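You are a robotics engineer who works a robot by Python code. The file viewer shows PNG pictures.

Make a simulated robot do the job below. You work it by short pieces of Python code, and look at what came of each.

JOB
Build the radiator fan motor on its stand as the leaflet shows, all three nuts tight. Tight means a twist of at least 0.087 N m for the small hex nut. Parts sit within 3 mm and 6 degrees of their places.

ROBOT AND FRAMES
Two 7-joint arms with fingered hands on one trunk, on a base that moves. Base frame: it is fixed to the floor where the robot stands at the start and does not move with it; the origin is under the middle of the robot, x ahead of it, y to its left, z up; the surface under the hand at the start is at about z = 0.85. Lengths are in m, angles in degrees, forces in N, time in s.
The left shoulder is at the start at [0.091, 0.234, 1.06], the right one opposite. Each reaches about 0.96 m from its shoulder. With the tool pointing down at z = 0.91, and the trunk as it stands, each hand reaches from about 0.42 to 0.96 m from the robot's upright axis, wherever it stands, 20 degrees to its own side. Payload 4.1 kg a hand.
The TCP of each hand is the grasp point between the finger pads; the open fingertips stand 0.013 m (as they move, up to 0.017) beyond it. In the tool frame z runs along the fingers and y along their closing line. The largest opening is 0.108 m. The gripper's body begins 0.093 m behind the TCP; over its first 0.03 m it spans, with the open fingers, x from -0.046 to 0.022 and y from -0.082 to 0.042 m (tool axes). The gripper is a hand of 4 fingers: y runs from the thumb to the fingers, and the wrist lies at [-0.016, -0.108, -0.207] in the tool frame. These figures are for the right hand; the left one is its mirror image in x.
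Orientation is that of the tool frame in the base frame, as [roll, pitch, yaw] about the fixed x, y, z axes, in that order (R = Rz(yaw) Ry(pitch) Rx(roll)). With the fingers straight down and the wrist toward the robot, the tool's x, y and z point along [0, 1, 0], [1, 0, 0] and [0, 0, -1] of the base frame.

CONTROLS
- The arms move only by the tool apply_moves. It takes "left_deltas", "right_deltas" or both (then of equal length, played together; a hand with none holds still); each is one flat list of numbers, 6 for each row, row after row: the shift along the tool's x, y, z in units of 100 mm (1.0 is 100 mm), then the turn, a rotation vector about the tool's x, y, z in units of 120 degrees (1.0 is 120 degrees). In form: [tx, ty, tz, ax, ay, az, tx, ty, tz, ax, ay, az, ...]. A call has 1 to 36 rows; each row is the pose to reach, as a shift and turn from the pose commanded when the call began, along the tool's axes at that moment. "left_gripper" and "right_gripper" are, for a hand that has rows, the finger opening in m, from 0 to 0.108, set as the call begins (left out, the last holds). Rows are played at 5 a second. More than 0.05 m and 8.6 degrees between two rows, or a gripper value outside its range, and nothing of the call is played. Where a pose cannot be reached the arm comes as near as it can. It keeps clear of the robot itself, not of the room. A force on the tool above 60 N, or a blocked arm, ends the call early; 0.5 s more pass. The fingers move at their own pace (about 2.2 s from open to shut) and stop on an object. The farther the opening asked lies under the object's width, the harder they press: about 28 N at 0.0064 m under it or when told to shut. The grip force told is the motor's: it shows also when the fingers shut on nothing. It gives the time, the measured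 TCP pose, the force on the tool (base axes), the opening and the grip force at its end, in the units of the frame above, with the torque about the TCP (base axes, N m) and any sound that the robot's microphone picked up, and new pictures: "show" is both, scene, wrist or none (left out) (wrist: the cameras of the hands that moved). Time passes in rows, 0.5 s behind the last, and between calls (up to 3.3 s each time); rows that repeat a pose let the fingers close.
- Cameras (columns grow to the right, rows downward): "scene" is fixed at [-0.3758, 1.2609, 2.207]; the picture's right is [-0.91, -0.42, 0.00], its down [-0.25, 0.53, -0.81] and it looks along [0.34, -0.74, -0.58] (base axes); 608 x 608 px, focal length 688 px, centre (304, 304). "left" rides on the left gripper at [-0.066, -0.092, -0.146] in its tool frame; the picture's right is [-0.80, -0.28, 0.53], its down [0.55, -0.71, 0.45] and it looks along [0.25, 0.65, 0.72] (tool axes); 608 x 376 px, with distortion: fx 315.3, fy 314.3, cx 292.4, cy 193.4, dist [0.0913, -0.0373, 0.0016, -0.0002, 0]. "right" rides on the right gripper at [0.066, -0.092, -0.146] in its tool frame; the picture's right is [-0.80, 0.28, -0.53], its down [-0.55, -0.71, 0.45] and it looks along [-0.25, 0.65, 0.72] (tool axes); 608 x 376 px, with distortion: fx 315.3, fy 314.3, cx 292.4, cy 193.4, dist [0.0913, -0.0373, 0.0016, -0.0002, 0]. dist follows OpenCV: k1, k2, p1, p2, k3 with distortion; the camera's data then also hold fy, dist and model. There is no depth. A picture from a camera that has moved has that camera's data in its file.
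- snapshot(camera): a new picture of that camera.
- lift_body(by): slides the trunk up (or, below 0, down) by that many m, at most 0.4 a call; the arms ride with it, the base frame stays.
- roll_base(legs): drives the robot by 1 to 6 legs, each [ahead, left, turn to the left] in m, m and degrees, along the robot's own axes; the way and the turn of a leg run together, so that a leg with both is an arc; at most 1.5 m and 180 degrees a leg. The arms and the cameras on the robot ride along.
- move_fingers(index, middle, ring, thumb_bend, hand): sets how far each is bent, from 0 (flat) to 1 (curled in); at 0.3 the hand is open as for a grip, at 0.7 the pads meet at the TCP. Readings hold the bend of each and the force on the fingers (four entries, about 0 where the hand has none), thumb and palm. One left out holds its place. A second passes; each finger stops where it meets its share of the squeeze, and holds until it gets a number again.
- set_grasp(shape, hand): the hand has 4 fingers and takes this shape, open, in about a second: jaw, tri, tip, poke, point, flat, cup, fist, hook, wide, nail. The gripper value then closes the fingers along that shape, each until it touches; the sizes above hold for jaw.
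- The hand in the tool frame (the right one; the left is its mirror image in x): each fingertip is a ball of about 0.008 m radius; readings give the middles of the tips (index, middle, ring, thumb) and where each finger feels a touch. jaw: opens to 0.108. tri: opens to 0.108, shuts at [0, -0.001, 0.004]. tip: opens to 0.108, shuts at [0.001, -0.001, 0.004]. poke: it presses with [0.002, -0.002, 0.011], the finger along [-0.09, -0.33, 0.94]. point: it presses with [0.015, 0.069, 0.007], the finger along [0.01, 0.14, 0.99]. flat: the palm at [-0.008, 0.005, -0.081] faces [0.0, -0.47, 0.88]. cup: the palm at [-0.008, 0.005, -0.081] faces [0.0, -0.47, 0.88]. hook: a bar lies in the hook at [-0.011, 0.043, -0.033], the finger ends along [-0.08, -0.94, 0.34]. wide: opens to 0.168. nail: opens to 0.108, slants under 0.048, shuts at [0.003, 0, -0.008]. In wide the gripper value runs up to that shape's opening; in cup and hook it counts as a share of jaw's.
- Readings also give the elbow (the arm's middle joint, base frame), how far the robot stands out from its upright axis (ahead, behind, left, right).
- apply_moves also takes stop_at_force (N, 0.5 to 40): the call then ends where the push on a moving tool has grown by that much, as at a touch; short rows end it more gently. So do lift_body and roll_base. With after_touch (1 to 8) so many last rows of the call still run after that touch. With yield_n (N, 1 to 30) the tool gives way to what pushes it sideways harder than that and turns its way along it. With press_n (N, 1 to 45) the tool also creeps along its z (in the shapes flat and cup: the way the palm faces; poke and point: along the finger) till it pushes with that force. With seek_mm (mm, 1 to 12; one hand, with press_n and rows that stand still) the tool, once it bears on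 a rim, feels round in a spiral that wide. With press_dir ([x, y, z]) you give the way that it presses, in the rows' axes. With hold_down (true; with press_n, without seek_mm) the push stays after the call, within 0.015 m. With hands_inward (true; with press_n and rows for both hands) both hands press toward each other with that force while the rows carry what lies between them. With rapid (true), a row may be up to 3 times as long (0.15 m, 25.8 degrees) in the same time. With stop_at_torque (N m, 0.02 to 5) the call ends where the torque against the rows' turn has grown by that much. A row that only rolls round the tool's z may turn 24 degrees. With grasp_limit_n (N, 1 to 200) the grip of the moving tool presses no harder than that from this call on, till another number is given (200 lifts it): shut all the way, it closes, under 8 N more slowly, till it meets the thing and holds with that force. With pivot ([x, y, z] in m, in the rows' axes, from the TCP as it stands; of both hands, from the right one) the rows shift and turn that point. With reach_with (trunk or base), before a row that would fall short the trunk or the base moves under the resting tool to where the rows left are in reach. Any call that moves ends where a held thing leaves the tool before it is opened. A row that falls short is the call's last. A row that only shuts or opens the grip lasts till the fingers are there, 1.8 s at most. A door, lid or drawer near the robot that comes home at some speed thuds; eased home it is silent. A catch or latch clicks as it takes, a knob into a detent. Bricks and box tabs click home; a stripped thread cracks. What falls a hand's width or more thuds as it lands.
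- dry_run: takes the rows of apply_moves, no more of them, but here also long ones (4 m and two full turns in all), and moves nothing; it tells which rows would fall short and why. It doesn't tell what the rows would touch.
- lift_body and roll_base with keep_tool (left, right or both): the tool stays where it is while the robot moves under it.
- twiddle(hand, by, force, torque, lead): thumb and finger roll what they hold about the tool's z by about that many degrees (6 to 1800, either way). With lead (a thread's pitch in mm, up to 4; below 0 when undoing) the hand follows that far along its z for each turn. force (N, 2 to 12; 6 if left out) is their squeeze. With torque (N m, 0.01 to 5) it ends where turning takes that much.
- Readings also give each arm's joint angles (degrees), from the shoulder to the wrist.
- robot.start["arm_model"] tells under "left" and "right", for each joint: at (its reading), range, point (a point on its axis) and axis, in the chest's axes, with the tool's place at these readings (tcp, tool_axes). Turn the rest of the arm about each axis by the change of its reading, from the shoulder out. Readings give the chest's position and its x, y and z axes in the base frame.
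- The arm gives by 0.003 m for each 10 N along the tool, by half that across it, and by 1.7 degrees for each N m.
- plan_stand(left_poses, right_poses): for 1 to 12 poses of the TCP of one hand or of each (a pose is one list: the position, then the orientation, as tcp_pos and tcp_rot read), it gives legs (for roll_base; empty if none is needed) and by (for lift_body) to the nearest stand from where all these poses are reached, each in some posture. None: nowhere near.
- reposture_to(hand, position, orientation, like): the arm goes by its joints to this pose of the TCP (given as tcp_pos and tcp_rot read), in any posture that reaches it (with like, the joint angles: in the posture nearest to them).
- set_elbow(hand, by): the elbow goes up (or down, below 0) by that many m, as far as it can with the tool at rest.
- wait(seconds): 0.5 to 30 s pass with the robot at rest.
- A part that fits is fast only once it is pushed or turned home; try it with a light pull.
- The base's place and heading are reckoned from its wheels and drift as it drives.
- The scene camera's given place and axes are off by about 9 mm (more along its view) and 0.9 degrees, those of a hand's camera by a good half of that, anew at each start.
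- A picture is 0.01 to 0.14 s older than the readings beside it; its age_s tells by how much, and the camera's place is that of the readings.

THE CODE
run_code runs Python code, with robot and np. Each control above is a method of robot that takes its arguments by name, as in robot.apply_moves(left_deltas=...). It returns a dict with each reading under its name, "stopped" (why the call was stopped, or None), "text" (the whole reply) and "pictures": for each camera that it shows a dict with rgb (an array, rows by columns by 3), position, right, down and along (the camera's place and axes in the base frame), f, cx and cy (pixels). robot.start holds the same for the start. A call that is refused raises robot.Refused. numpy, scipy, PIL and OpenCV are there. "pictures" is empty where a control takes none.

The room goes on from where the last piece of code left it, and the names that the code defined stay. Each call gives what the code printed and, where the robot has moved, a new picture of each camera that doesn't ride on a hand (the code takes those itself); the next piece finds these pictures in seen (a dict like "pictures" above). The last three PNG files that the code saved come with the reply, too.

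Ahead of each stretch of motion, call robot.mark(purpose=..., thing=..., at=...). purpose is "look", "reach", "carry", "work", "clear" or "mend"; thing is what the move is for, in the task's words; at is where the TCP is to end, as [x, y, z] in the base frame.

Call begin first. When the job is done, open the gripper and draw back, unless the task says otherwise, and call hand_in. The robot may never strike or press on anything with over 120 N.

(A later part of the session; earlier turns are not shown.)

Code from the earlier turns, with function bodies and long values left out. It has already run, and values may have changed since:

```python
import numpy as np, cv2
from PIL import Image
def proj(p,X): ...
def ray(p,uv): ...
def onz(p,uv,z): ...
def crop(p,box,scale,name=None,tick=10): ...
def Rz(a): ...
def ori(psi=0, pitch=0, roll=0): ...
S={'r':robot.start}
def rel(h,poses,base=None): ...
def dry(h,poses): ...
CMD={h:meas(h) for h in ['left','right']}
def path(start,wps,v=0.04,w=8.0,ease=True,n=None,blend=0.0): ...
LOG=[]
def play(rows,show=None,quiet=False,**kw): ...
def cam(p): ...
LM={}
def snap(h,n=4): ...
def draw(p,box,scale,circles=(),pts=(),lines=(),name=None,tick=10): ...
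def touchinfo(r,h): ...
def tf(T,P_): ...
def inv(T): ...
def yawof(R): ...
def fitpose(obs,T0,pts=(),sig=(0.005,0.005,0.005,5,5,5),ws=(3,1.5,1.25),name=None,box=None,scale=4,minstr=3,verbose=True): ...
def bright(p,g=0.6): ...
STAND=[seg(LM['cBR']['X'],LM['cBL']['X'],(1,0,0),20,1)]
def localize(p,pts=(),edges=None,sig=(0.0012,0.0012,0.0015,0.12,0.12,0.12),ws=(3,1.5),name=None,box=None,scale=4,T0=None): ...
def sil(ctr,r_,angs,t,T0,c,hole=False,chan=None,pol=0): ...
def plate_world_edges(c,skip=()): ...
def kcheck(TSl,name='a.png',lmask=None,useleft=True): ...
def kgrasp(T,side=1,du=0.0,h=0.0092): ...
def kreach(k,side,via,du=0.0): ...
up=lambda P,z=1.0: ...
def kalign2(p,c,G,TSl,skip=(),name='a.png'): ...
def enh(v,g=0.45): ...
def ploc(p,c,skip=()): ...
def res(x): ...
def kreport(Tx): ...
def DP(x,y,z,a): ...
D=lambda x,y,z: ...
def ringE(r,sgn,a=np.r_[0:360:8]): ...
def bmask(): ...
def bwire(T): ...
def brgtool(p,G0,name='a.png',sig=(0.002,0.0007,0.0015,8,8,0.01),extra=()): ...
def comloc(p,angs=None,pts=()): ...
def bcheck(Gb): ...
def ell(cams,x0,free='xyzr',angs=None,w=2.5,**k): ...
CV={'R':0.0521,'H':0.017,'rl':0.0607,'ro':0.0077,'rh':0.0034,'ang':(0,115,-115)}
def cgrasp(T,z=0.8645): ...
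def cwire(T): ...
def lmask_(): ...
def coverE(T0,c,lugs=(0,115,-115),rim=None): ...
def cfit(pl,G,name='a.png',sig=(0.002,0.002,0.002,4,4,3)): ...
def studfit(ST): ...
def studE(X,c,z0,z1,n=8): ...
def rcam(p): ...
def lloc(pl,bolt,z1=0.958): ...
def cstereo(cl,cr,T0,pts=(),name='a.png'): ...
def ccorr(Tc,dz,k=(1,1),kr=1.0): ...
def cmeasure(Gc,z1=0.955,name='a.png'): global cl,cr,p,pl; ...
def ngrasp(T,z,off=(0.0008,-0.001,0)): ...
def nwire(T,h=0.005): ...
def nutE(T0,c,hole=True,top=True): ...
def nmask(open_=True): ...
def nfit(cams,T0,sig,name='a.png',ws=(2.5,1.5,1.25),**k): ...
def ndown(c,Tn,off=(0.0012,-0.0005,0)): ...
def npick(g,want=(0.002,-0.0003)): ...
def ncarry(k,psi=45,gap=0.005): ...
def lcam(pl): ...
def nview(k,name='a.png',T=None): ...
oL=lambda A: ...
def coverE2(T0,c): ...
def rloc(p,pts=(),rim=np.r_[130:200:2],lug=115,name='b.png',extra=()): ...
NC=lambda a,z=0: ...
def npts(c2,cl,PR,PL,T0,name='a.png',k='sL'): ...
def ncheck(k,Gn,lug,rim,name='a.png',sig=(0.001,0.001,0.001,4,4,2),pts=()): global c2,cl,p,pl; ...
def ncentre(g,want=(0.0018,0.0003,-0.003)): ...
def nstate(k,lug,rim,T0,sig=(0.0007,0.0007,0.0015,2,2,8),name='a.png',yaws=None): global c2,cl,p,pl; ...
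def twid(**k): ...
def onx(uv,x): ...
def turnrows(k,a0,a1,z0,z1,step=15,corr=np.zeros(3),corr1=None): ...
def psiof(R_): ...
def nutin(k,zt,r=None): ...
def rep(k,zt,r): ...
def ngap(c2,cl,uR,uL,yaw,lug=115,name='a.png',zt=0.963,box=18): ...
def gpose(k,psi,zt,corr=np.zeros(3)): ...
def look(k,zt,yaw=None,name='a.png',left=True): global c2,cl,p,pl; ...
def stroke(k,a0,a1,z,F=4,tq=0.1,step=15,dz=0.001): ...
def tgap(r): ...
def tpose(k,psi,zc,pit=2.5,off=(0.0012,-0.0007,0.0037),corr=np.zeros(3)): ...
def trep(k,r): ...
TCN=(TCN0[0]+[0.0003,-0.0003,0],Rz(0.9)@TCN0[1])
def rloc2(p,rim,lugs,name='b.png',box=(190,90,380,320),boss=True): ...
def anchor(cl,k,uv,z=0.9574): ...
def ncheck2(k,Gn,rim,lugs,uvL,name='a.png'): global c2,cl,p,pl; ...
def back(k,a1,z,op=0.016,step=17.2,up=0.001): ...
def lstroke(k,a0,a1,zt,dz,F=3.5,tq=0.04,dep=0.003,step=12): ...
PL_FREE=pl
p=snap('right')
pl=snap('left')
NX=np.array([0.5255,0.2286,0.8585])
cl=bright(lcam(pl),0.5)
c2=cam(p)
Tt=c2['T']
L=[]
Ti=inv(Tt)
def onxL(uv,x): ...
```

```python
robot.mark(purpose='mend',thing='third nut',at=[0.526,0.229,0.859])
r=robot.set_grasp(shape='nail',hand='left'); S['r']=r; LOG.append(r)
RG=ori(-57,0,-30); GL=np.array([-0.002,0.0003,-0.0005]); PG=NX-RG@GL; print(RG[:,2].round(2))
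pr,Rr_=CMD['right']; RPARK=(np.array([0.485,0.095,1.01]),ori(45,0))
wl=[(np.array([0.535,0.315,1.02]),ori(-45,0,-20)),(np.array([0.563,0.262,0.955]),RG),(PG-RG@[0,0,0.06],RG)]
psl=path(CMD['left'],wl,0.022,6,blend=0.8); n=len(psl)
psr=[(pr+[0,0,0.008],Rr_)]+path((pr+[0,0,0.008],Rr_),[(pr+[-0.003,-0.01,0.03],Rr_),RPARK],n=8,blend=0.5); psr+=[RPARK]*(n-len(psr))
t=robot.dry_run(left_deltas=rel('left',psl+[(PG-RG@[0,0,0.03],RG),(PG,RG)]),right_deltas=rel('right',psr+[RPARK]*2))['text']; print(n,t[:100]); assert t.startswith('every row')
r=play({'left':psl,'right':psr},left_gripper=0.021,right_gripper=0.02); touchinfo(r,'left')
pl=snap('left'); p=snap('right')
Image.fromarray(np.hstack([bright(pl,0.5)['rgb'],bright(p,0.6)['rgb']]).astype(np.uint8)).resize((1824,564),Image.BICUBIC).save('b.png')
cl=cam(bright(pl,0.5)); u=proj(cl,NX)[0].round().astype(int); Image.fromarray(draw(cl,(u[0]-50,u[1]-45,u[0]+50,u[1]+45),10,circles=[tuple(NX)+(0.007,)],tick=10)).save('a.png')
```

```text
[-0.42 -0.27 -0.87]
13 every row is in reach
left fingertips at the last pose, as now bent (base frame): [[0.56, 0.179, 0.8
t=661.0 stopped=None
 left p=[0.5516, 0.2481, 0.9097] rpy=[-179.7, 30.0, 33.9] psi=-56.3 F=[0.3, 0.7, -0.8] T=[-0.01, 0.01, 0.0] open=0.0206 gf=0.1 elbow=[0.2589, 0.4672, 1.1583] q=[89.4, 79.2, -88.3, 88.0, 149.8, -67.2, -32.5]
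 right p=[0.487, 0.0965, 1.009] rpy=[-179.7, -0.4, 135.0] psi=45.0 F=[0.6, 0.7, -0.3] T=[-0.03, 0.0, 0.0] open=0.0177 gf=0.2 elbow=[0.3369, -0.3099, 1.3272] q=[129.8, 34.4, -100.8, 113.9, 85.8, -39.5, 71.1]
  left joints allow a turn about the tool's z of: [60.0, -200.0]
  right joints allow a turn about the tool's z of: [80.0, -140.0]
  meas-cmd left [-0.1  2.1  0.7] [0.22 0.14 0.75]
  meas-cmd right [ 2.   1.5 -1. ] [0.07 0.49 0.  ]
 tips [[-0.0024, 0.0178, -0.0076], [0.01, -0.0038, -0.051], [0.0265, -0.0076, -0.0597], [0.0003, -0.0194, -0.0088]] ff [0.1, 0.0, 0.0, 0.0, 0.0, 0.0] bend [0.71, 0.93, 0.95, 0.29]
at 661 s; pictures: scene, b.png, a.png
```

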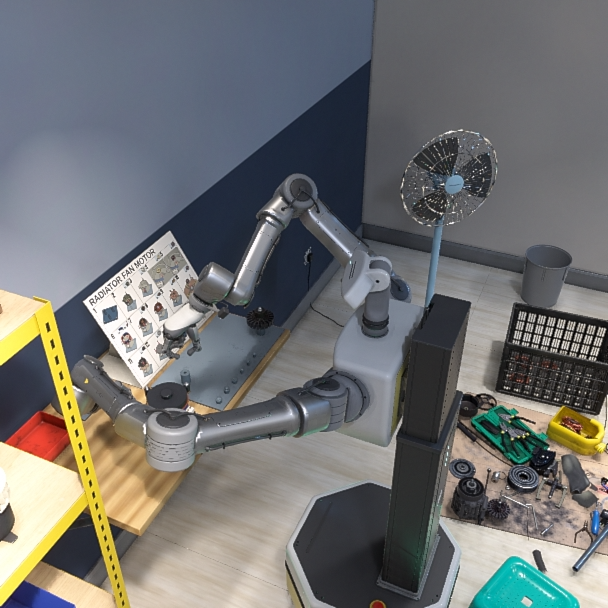

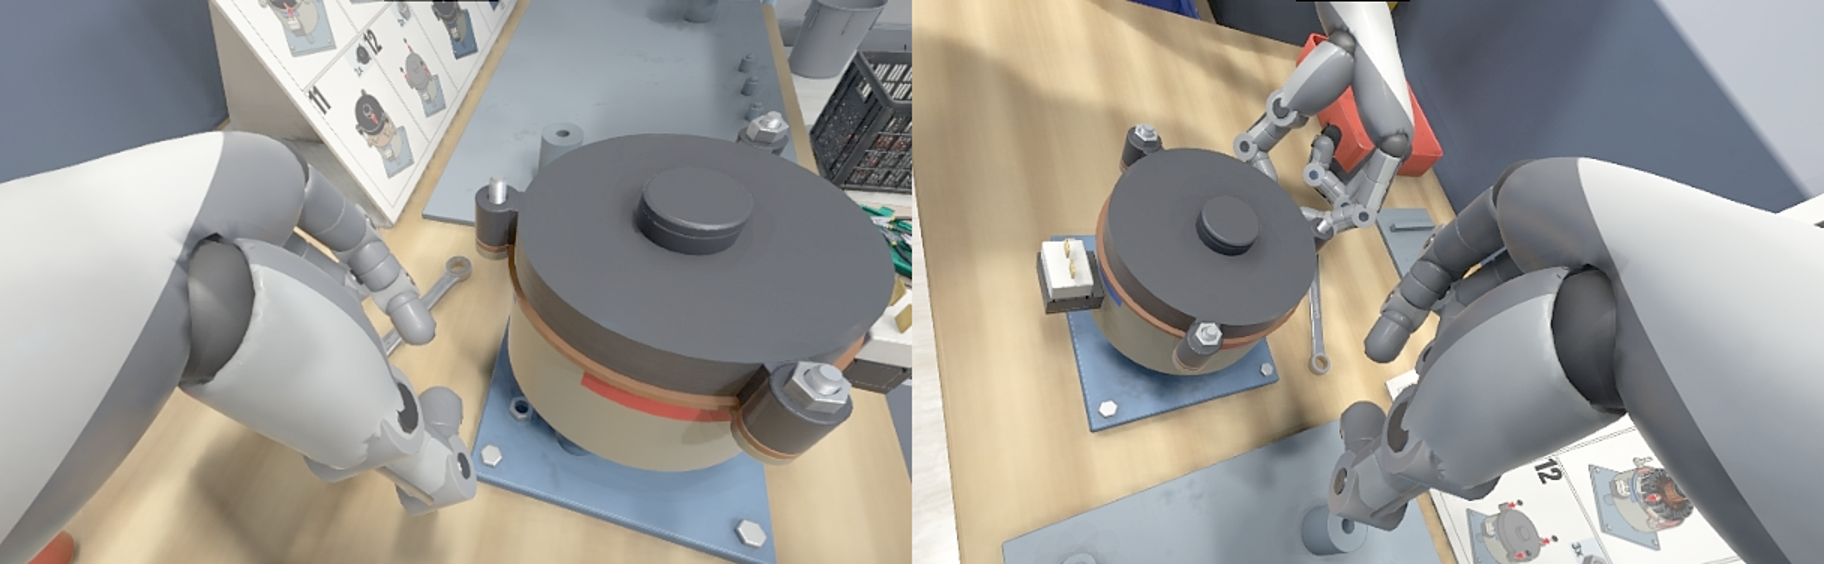

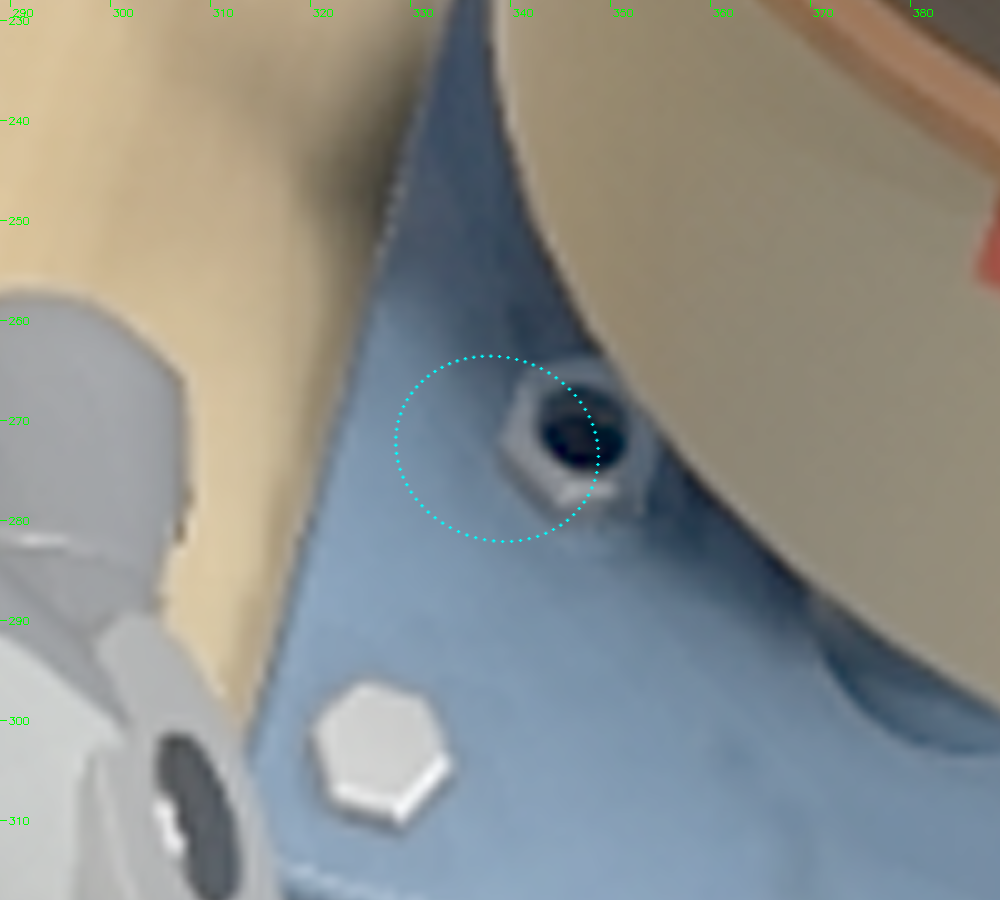

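```python
plb=bright(pl,0.5); plb.pop('Tfit',None); c0=cam(plb)
def blob(c,u,w=10):
    x,y=int(u[0]),int(u[1]); g_=c['rgb'][y-w:y+w+1,x-w:x+w+1,0].astype(float); m=g_>(g_.min()+g_.max())/2+10; yy,xx=np.nonzero(m); return (xx.mean()+x-w,yy.mean()+y-w)
u1=blob(c0,(327,303)); u2=blob(c0,(500,355),13); print(u1,u2,proj(c0,LM['bBL']['X']),proj(c0,LM['bFL']['X']))
E=[sil((0,0,0),CV['R'],np.r_[14:104:2,130:230:2,258:346:2],CV['H'],TCN,c0)]
W=[dict(e,P=tf(TCN,e['P']),T=e['T']@TCN[1].T,O=e['O']@TCN[1].T) for e in E]
cl=localize(plb,pts=[('bBL',u1),('bFL',u2)],edges=W+STAND,sig=(0.002,0.002,0.002,0.3,0.3,0.3),ws=(3,2,1.5),name='b.png',box=(300,60,608,376),scale=3.5); pl['Tfit']=plb['Tfit']
X=onz(cl,np.array([[347.0,270.7]]),0.861)[0]; print('nut',X.round(4),'r',np.hypot(*(X[:2]-[0.48,0.201])).round(4),'dir',np.degrees(np.arctan2(X[1]-0.201,X[0]-0.48)).round(1))
best=None
for y in range(0,60,10):
    T=fitpose([(cl,nutE((X,Rz(y)),cl))],(X,Rz(y)),sig=(0.001,0.001,1e-4,0.01,0.01,8),ws=(1.5,1.25),minstr=4,verbose=False); print(y,T[0].round(4),round(yawof(T[1])%60,1))
rim=np.array([(338.5,238),(343,253),(352,267),(365,283),(385,298)],float)
for z in (0.884,): Q=onz(cl,rim,z); print(np.hypot(*(Q[:,:2]-[0.48,0.201]).T).round(4))
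Image.fromarray(crop(cl,(331,256,363,288),28,tick=2)).save('a.png')
```

```text
(np.float64(327.07758620689657), np.float64(303.0086206896552)) (np.float64(501.1775700934579), np.float64(355.01869158878503)) [[324.90352155 303.22033746]] [[499.13046077 356.05865368]]
localize d [ 0.4  0.5 -0.6] [-0.13 -0.37  0.2 ] res [[-1.0, -0.4], [0.5, 0.8]]
nut [0.5209 0.2275 0.861 ] r 0.0487 dir 33.0
0 [0.5207 0.2276 0.861 ] 55.2
10 [0.5207 0.2276 0.861 ] 59.6
20 [0.5207 0.2276 0.861 ] 14.5
30 [0.5207 0.2275 0.861 ] 30.7
40 [0.5207 0.2276 0.861 ] 51.4
50 [0.5207 0.2276 0.861 ] 54.6
[0.0525 0.0523 0.0515 0.052  0.052 ]
at 661 s; pictures: b.png, a.png
```

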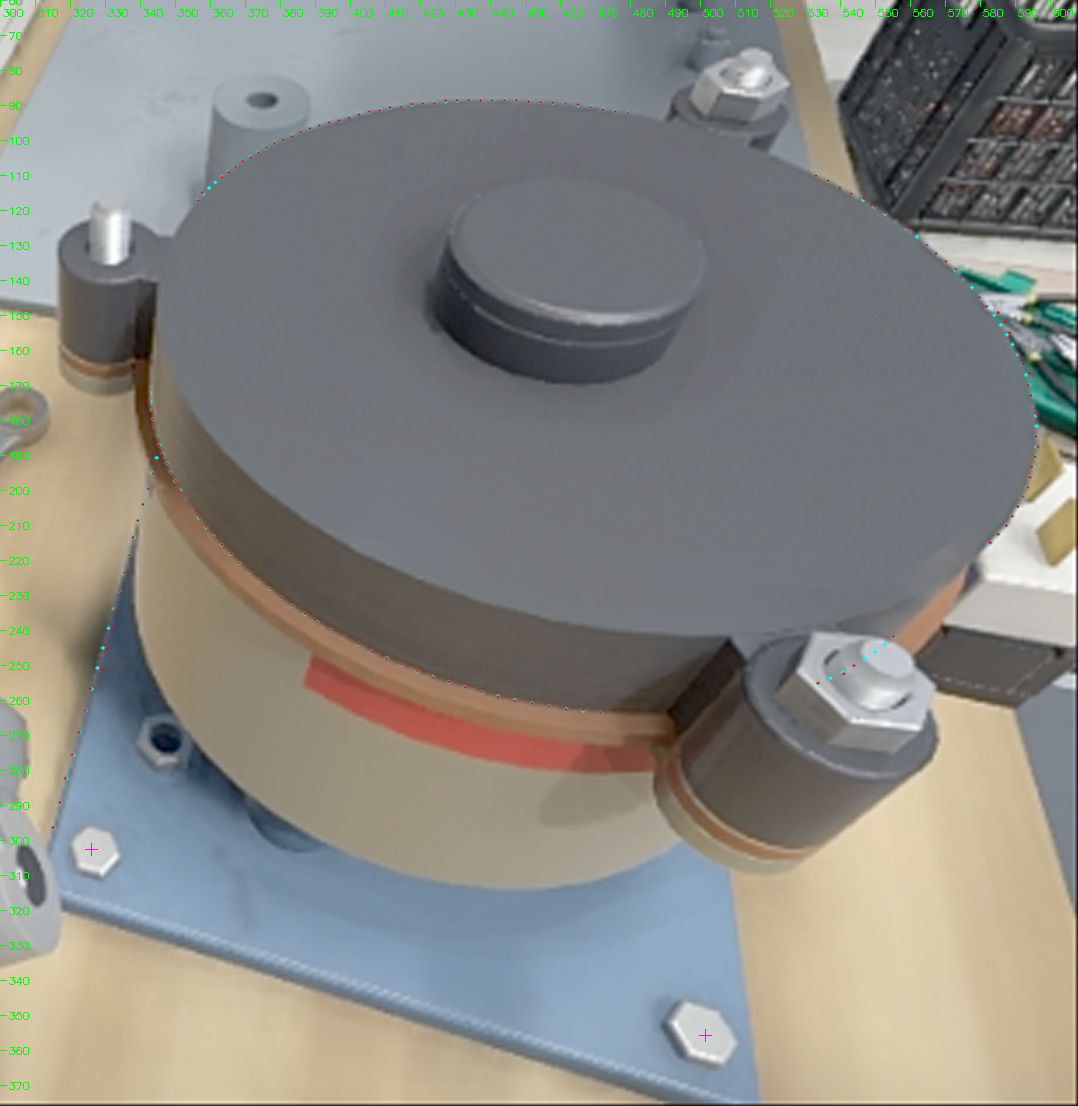

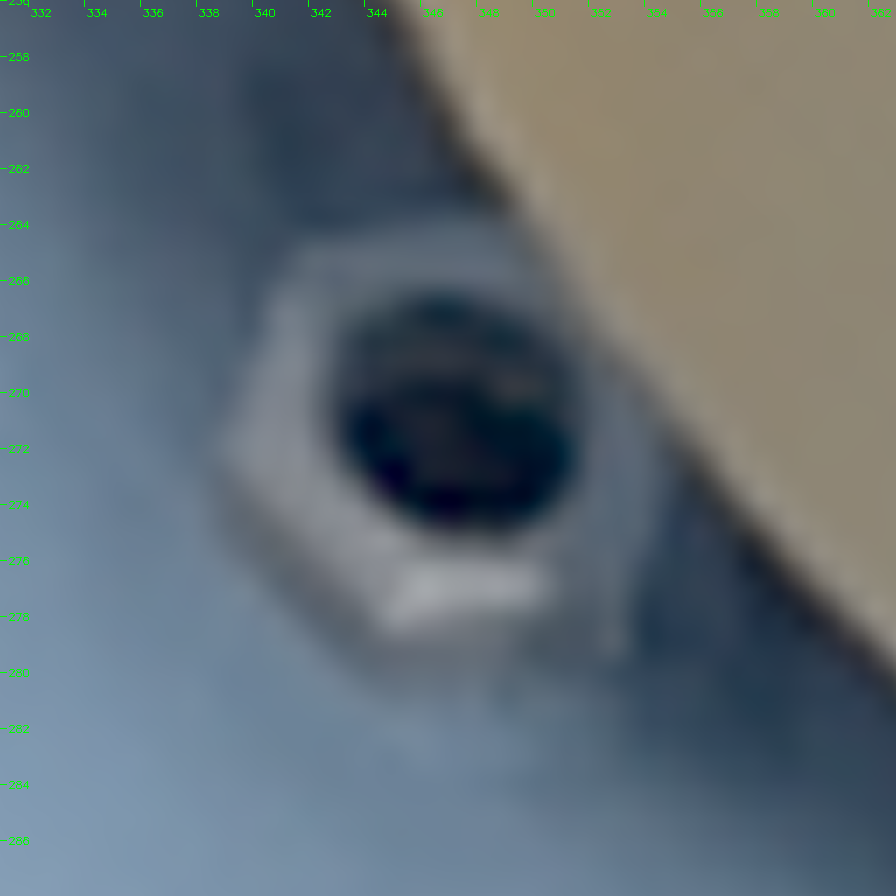

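```python
NX=np.array([0.5208,0.2275,0.8585]); RG=ori(-62,0,-33); GL=np.array([-0.0018,0.0,0.0003])
e=cl['T'][0]-CMD['left'][0]; print('track',(e*1000).round(1)); PG=NX-RG@GL-0.4*e
ps=path(CMD['left'],[(PG-RG@[0,0,0.035]+[0,0,0.002],RG),(PG-RG@[0,0,0.012]+[0,0,0.003],RG)],0.008,3,blend=0.5)
r=play({'left':ps},stop_at_force=4); touchinfo(r,'left')
def lloc(pl,name=None):
    plb=bright(pl,0.5); plb.pop('Tfit',None); c0=cam(plb); pts=[]
    for k in ('bBL','bFL'):
        u=proj(c0,LM[k]['X'])[0]
        if 15<u[0]<593 and 15<u[1]<360 and k=='bFL': pts.append((k,blob(c0,u+[1.5,-1],14)))
    E=[sil((0,0,0),CV['R'],np.r_[14:100:2,134:230:2,258:346:2],CV['H'],TCN,c0)]
    W=[dict(e,P=tf(TCN,e['P']),T=e['T']@TCN[1].T,O=e['O']@TCN[1].T) for e in E]
    for e in W:
        u=proj(c0,e['P']); ok=(u[:,0]>4)&(u[:,0]<603)&(u[:,1]>4)&(u[:,1]<371)
        for k in 'PTO': e[k]=e[k][ok]
    c=localize(plb,pts=pts,edges=W,sig=(0.002,0.002,0.002,0.3,0.3,0.3),ws=(4,2.5,1.5),name=name,box=(280,0,608,376),scale=3); pl['Tfit']=plb['Tfit']; return c
pl=snap('left'); cl=lloc(pl,'b.png'); u=proj(cl,NX+[0,0,0.0025])[0].round().astype(int); Tn=(NX+[0,0,0.0025],Rz(55))
Image.fromarray(np.hstack([crop(cl,(u[0]-30,u[1]-30,u[0]+24,u[1]+24),16,tick=2),draw(cl,(u[0]-30,u[1]-30,u[0]+24,u[1]+24),16,lines=nwire(Tn),tick=5)])).save('a.png')
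```

```text
track [ 0.   3.2 -0.2]
t=663.5 stopped=None
 left p=[0.5291, 0.232, 0.8718] rpy=[-179.9, 32.8, 28.5] psi=-61.6 F=[0.9, 0.0, 0.4] T=[0.03, -0.01, 0.0] open=0.0206 gf=0.0 elbow=[0.2662, 0.4685, 1.1312] q=[83.3, 77.5, -84.7, 90.2, 149.6, -68.2, -35.3]
  left joints allow a turn about the tool's z of: [60.0, -120.0]
  meas-cmd left [1.1 1.9 0.9] [ 0.17 -0.14  0.45]
 tips [[-0.0024, 0.0178, -0.0076], [0.01, -0.0038, -0.051], [0.0265, -0.0076, -0.0597], [0.0003, -0.0194, -0.0088]] ff [0.1, 0.1, 0.0, 0.0, 0.0, 0.0] bend [0.71, 0.93, 0.95, 0.29]
localize d [ 0.8  0.2 -0.1] [-0.14 -0.38  0.22] res [[0.3, 1.8]]
at 664 s; pictures: scene, b.png, a.png
```

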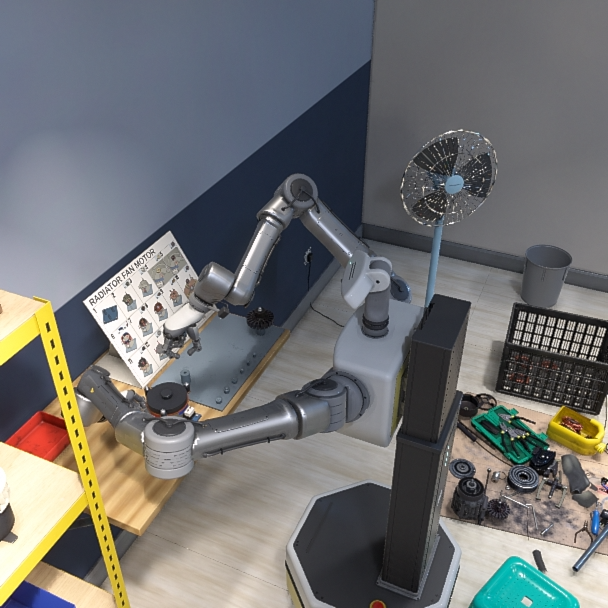

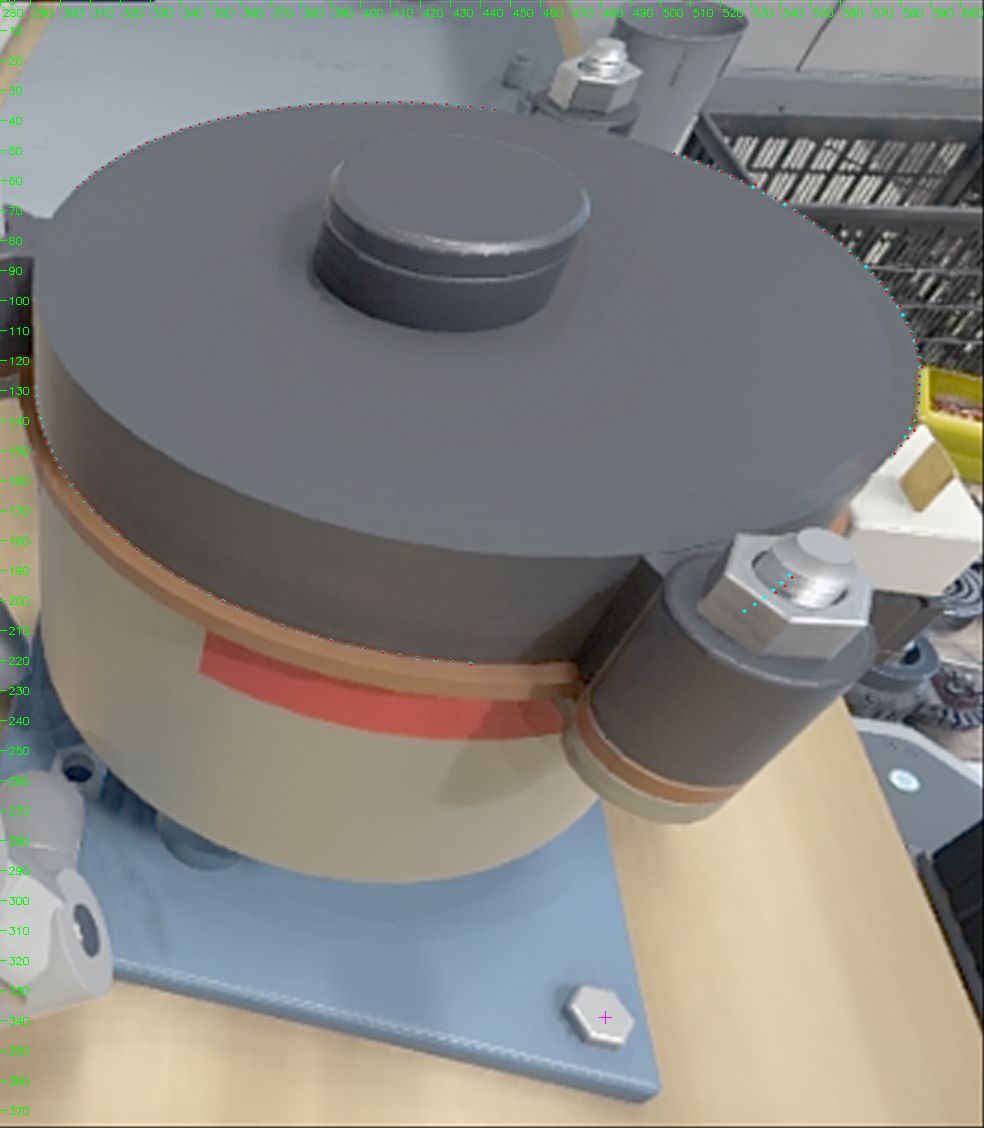

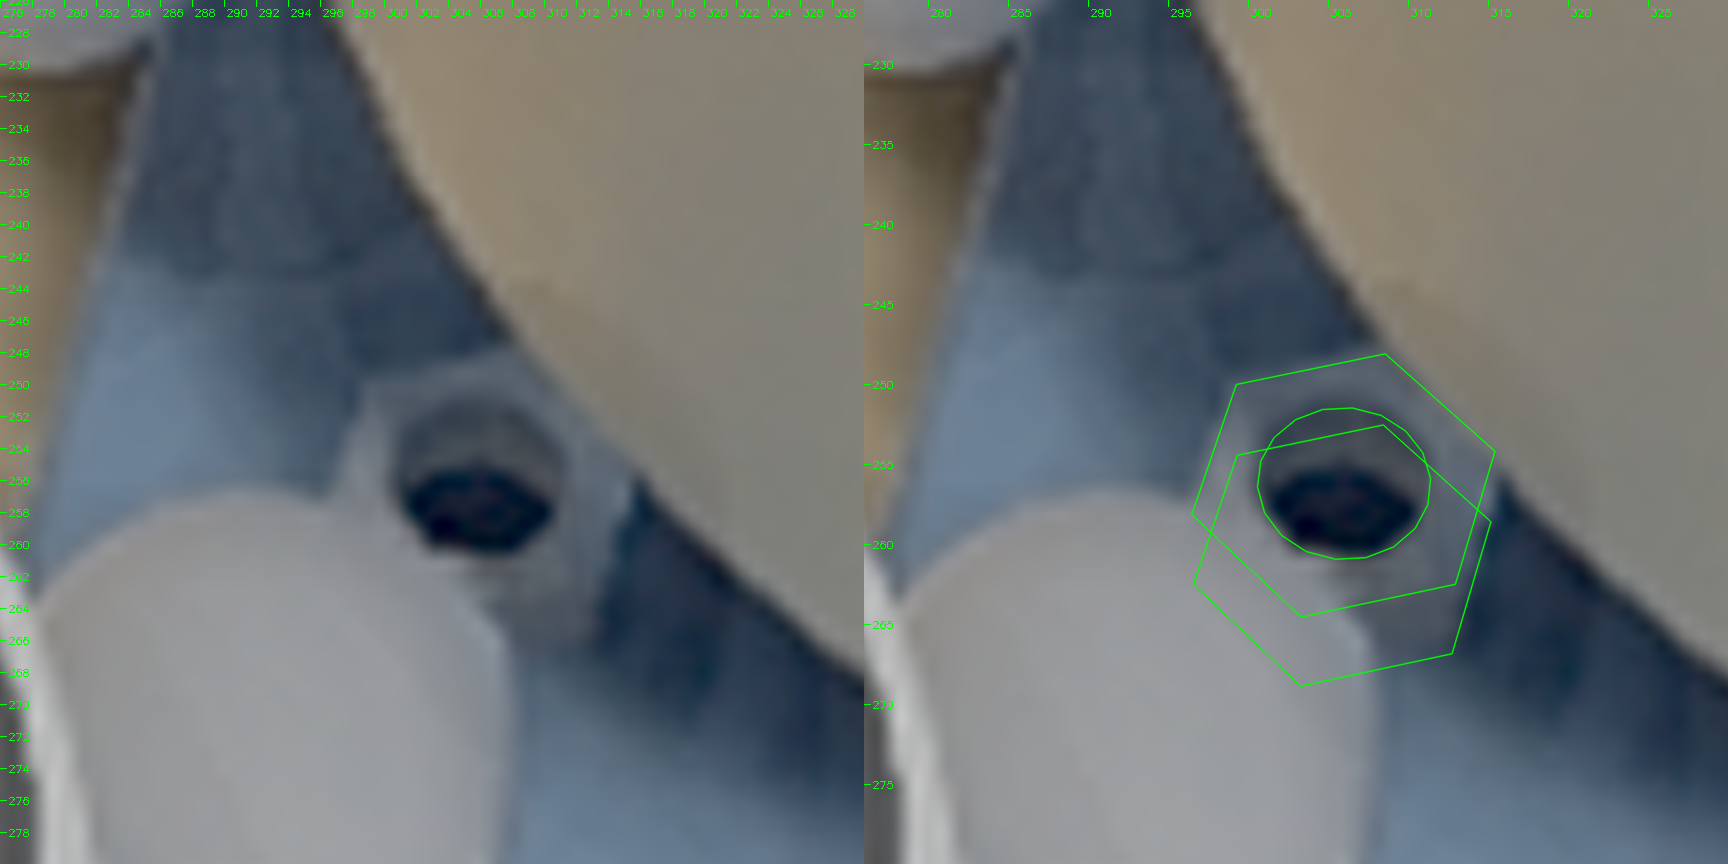

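```python
NX=np.array([0.5210,0.2274,0.8585]); e=cl['T'][0]-CMD['left'][0]; print('track',(e*1000).round(1),'nut centre in tool',(tf(inv(cl['T']),NX)[0]*1000).round(1))
PG=NX-RG@GL-0.6*e*[1,1,0]
ps=[((CMD['left'][0]+PG+[0,0,0.006])/2,RG),(PG+[0,0,0.0055],RG),(PG+[0,0,0.003],RG),(PG+[0,0,0.0015],RG)]
r=play({'left':ps},stop_at_force=2); touchinfo(r,'left')
pl=snap('left'); cl=lloc(pl); print('nut centre in tool',(tf(inv(cl['T']),NX)[0]*1000).round(1),'pinch point above plate',((tf(cl['T'],GL)[0]-NX)*1000).round(1))
u=proj(cl,NX+[0,0,0.0025])[0].round().astype(int); Tn=(NX+[0,0,0.0025],Rz(55))
Image.fromarray(np.hstack([crop(cl,(u[0]-30,u[1]-30,u[0]+24,u[1]+24),16,tick=2),draw(cl,(u[0]-30,u[1]-30,u[0]+24,u[1]+24),16,lines=nwire(Tn),tick=5)])).save('a.png')
```

```text
track [1.3 1.5 0.2] nut centre in tool [-1.1 -0.4 15.7]
t=664.6 stopped=None
 left p=[0.5222, 0.2289, 0.8611] rpy=[-179.9, 32.8, 28.5] psi=-61.6 F=[0.5, 0.4, -0.2] T=[0.0, -0.02, 0.02] open=0.0206 gf=0.1 elbow=[0.2656, 0.4757, 1.1305] q=[82.2, 77.9, -84.8, 92.0, 149.2, -66.5, -35.5]
  left joints allow a turn about the tool's z of: [70.0, -110.0]
  meas-cmd left [0.5 1.6 1.8] [ 0.17 -0.14  0.45]
 tips [[-0.0024, 0.0178, -0.0076], [0.01, -0.0038, -0.051], [0.0265, -0.0076, -0.0597], [0.0003, -0.0194, -0.0088]] ff [0.1, 0.0, 0.1, 0.0, 0.0, 0.1] bend [0.71, 0.93, 0.95, 0.29]
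localize d [0.4 0.4 0.2] [-0.18 -0.29  0.16] res [[0.2, 1.6]]
nut centre in tool [-1.   0.7  2.5] pinch point above plate [0.1 0.9 2.3]
at 665 s; pictures: scene, a.png
```

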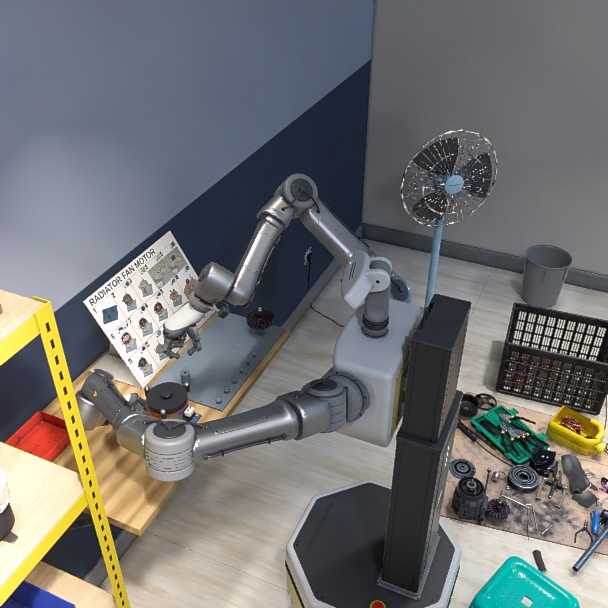

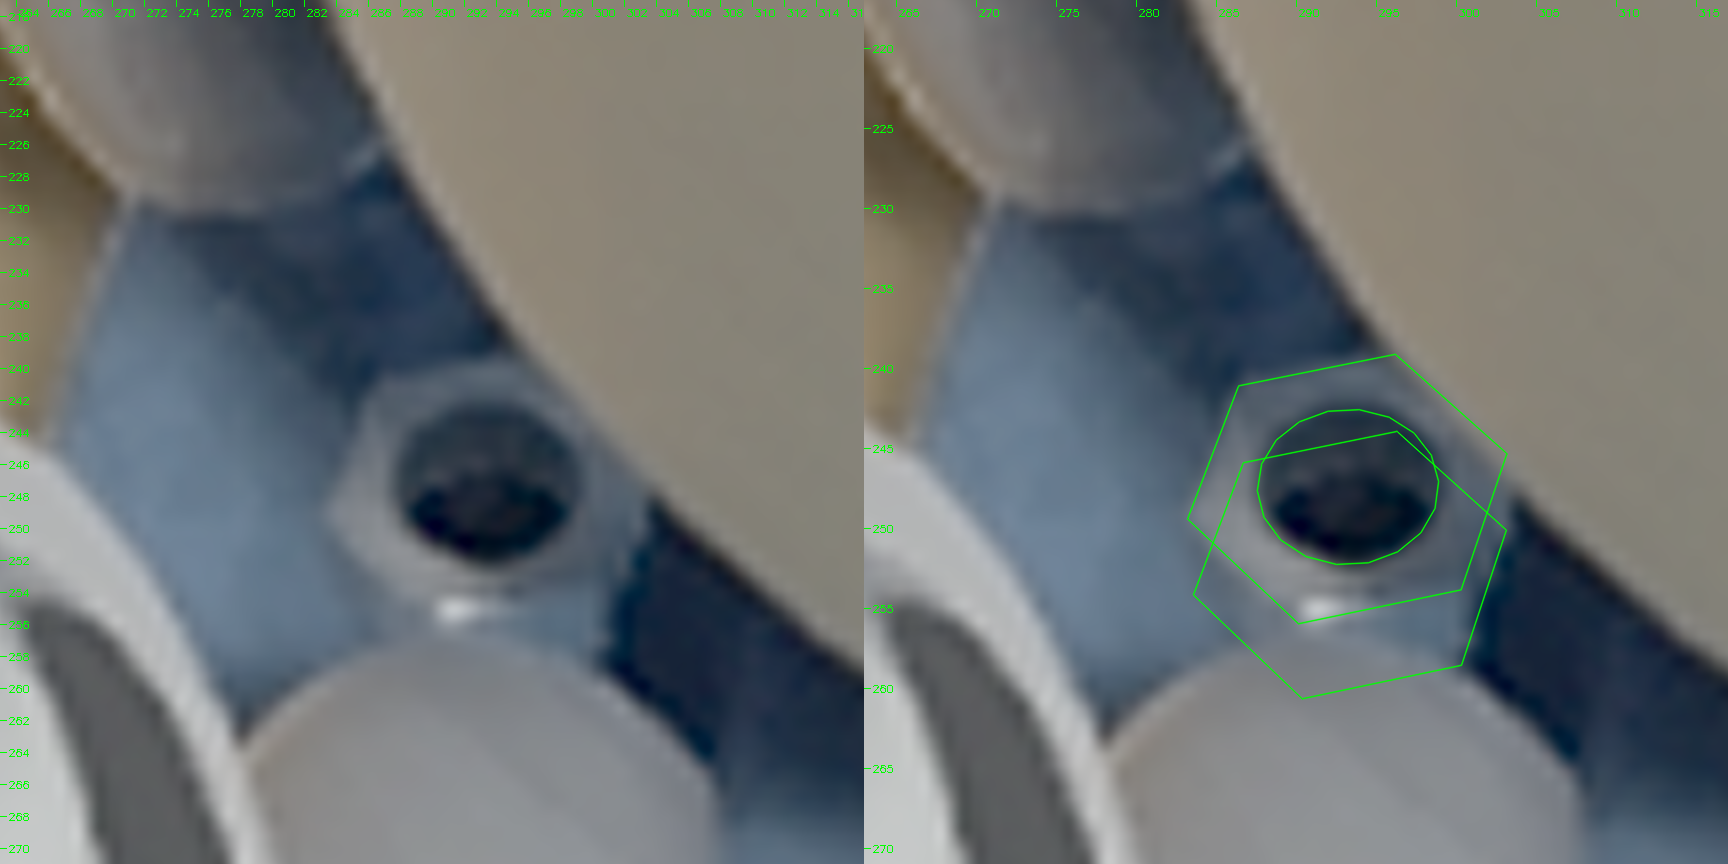

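```python
p0,R_=CMD['left']; p1=p0+[-0.0002,-0.0005,-0.0008]; pd=[float(v) for v in R_.T@[0,0,-1.0]]
r=play({'left':[(p1,R_)]*5},press_n=2,press_dir=pd); touchinfo(r,'left')
pd=[float(v) for v in CMD['left'][1].T@[0,0,-1.0]]
r=play({'left':[CMD['left']]*7},press_n=1.5,press_dir=pd,left_gripper=0.0,grasp_limit_n=4); touchinfo(r,'left')
pl=snap('left'); cl=lloc(pl); print('nut centre in tool',(tf(inv(cl['T']),NX)[0]*1000).round(1))
Image.fromarray(np.hstack([crop(cl,(263,217,317,271),16,tick=2),draw(cl,(263,217,317,271),16,lines=nwire(Tn),tick=5)])).save('a.png')
```

```text
CMD reset to measured
t=665.8 stopped=None
 left p=[0.522, 0.2284, 0.8585] rpy=[-179.8, 32.8, 28.6] psi=-61.5 F=[-0.6, -0.9, 3.6] T=[0.05, 0.01, 0.06] open=0.0222 gf=0.1 elbow=[0.2648, 0.4764, 1.1273] q=[82.1, 77.9, -84.8, 92.1, 149.1, -66.4, -35.5]
  left_mean force: [0.04, 0.12, 1.72]
  left_touch: [None, None, None, [0.0043, -0.0124, -0.0011]]
  right_mean force: [0.04, 0.05, 0.17]
  left joints allow a turn about the tool's z of: [70.0, -110.0]
  meas-cmd left [0. 0. 0.] [0. 0. 0.]
 tips [[-0.0024, 0.0178, -0.0076], [0.01, -0.0038, -0.051], [0.0265, -0.0076, -0.0597], [-0.0009, -0.0188, -0.009]] ff [0.0, 0.1, 0.0, 0.0, 2.9, 0.0] bend [0.71, 0.93, 0.95, 0.3]
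  CMD reset to measured
t=667.7 stopped=None
 left p=[0.5221, 0.2285, 0.8589] rpy=[-179.9, 32.8, 28.5] psi=-61.6 F=[-0.2, -0.4, 1.1] T=[0.01, 0.01, 0.02] open=0.0015 gf=2.7 elbow=[0.2635, 0.4741, 1.1283] q=[82.1, 77.9, -84.7, 92.1, 149.1, -66.4, -35.4]
  left_mean force: [0.05, 0.24, 1.86]
  left_touch: [[-0.0019, 0.0052, -0.0014], None, None, [-0.0015, -0.005, -0.001]]
  right_mean force: [0.0, -0.09, 0.01]
  left joints allow a turn about the tool's z of: [70.0, -110.0]
  meas-cmd left [0. 0. 0.] [0. 0. 0.]
 tips [[-0.0037, 0.009, -0.0067], [0.0088, -0.0037, -0.0576], [0.0272, -0.0067, -0.0659], [-0.0018, -0.0095, -0.0095]] ff [3.5, 0.0, 0.0, 0.0, 3.7, 0.0] bend [0.73, 0.97, 0.99, 0.29]
localize d [0.3 0.3 0.2] [-0.11 -0.34  0.08] res [[0.1, 1.6]]
nut centre in tool [-1.   0.2  1.8]
at 668 s; pictures: scene, a.png
```

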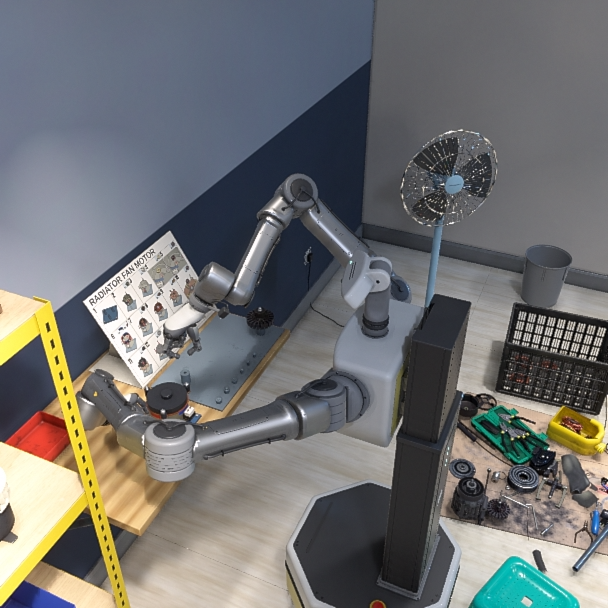

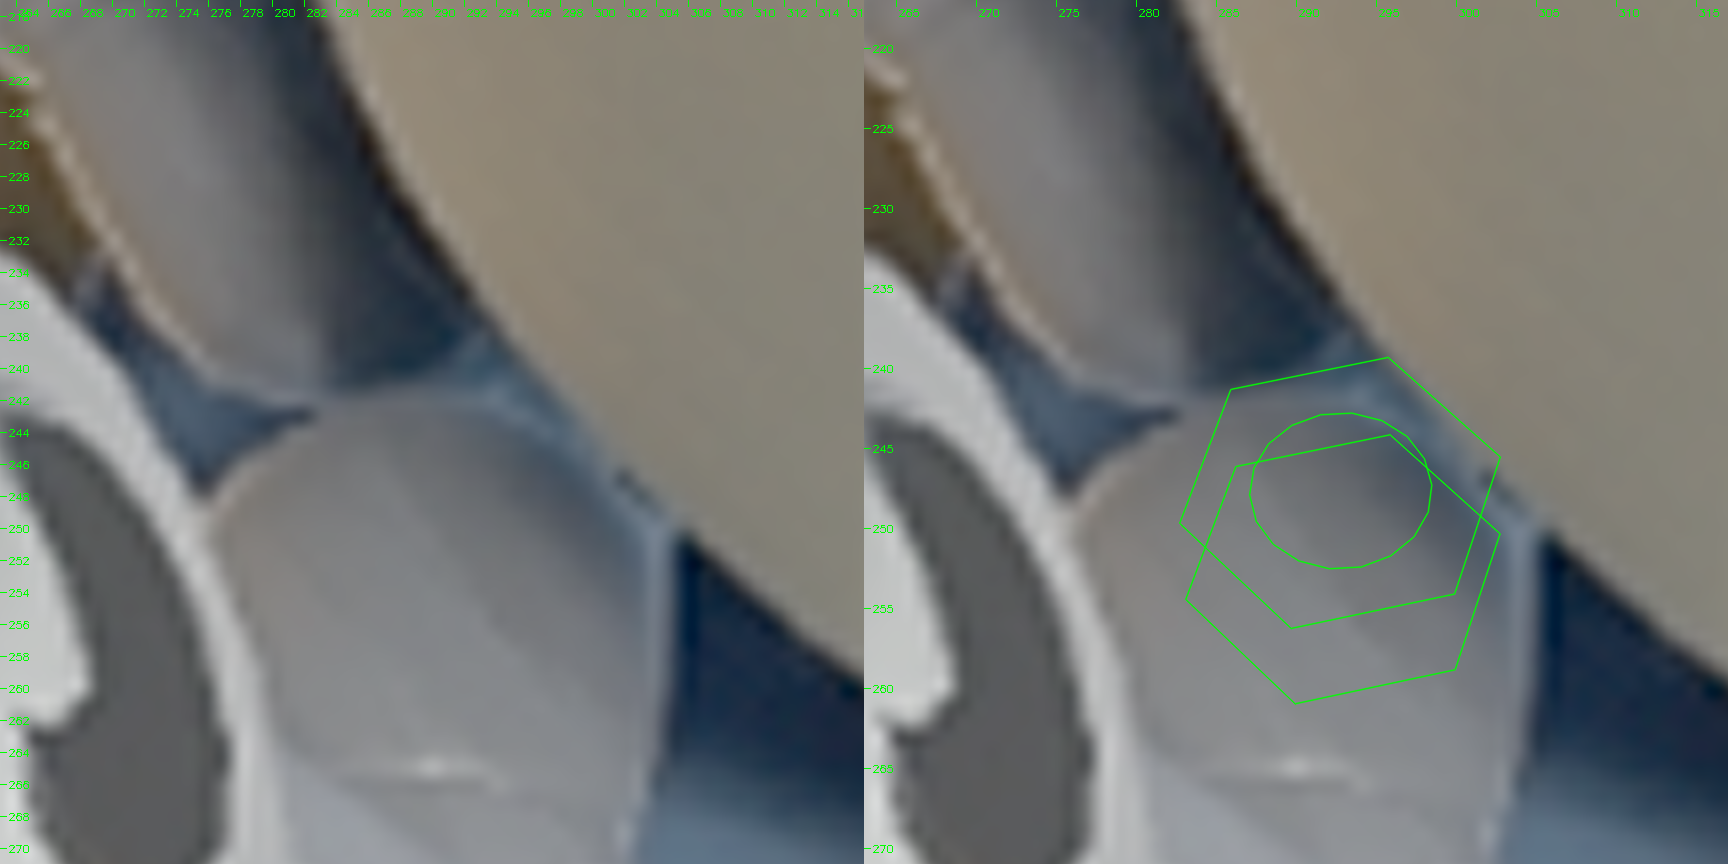

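```python
p0,R_=CMD['left']; od=np.array([np.cos(np.radians(30)),np.sin(np.radians(30)),0])
ps=[(p0+od*a+[0,0,z],R_) for a,z in ((0.001,0.002),(0.006,0.004),(0.014,0.005),(0.024,0.005),(0.034,0.005),(0.040,0.005))]
r=play({'left':ps}); touchinfo(r,'left')
pl=snap('left'); cl=lloc(pl); p=snap('right')
Image.fromarray(crop(cl,(263,217,323,277),16,tick=2)).save('a.png')
Image.fromarray(np.hstack([bright(pl,0.5)['rgb'],bright(p,0.6)['rgb']]).astype(np.uint8)).resize((1824,564),Image.BICUBIC).save('b.png')
```

```text
t=669.2 stopped=None
 left p=[0.5564, 0.2475, 0.8649] rpy=[-180.0, 32.8, 28.7] psi=-61.3 F=[-0.8, -0.1, 0.3] T=[0.02, -0.02, 0.01] open=0.001 gf=3.2 elbow=[0.2866, 0.4627, 1.119] q=[81.3, 73.9, -82.5, 81.4, 149.0, -72.9, -37.8]
  left_touch: [[-0.002, 0.0053, -0.0003], None, None, [-0.0021, -0.0044, 0.0002]]
  left joints allow a turn about the tool's z of: [50.0, -200.0]
  meas-cmd left [-0.3 -1.   1. ] [-0.07 -0.04  0.25]
 tips [[-0.0037, 0.009, -0.0067], [0.0092, -0.0033, -0.0583], [0.0272, -0.0067, -0.0659], [-0.0018, -0.0095, -0.0095]] ff [3.2, 0.0, 0.0, 0.0, 3.0, 0.0] bend [0.73, 0.97, 0.99, 0.29]
localize d [ 0.6 -1.2 -0.4] [-0.3  -0.42 -0.33] res [[-0.3, 3.4]]
at 669 s; pictures: scene, a.png, b.png
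```

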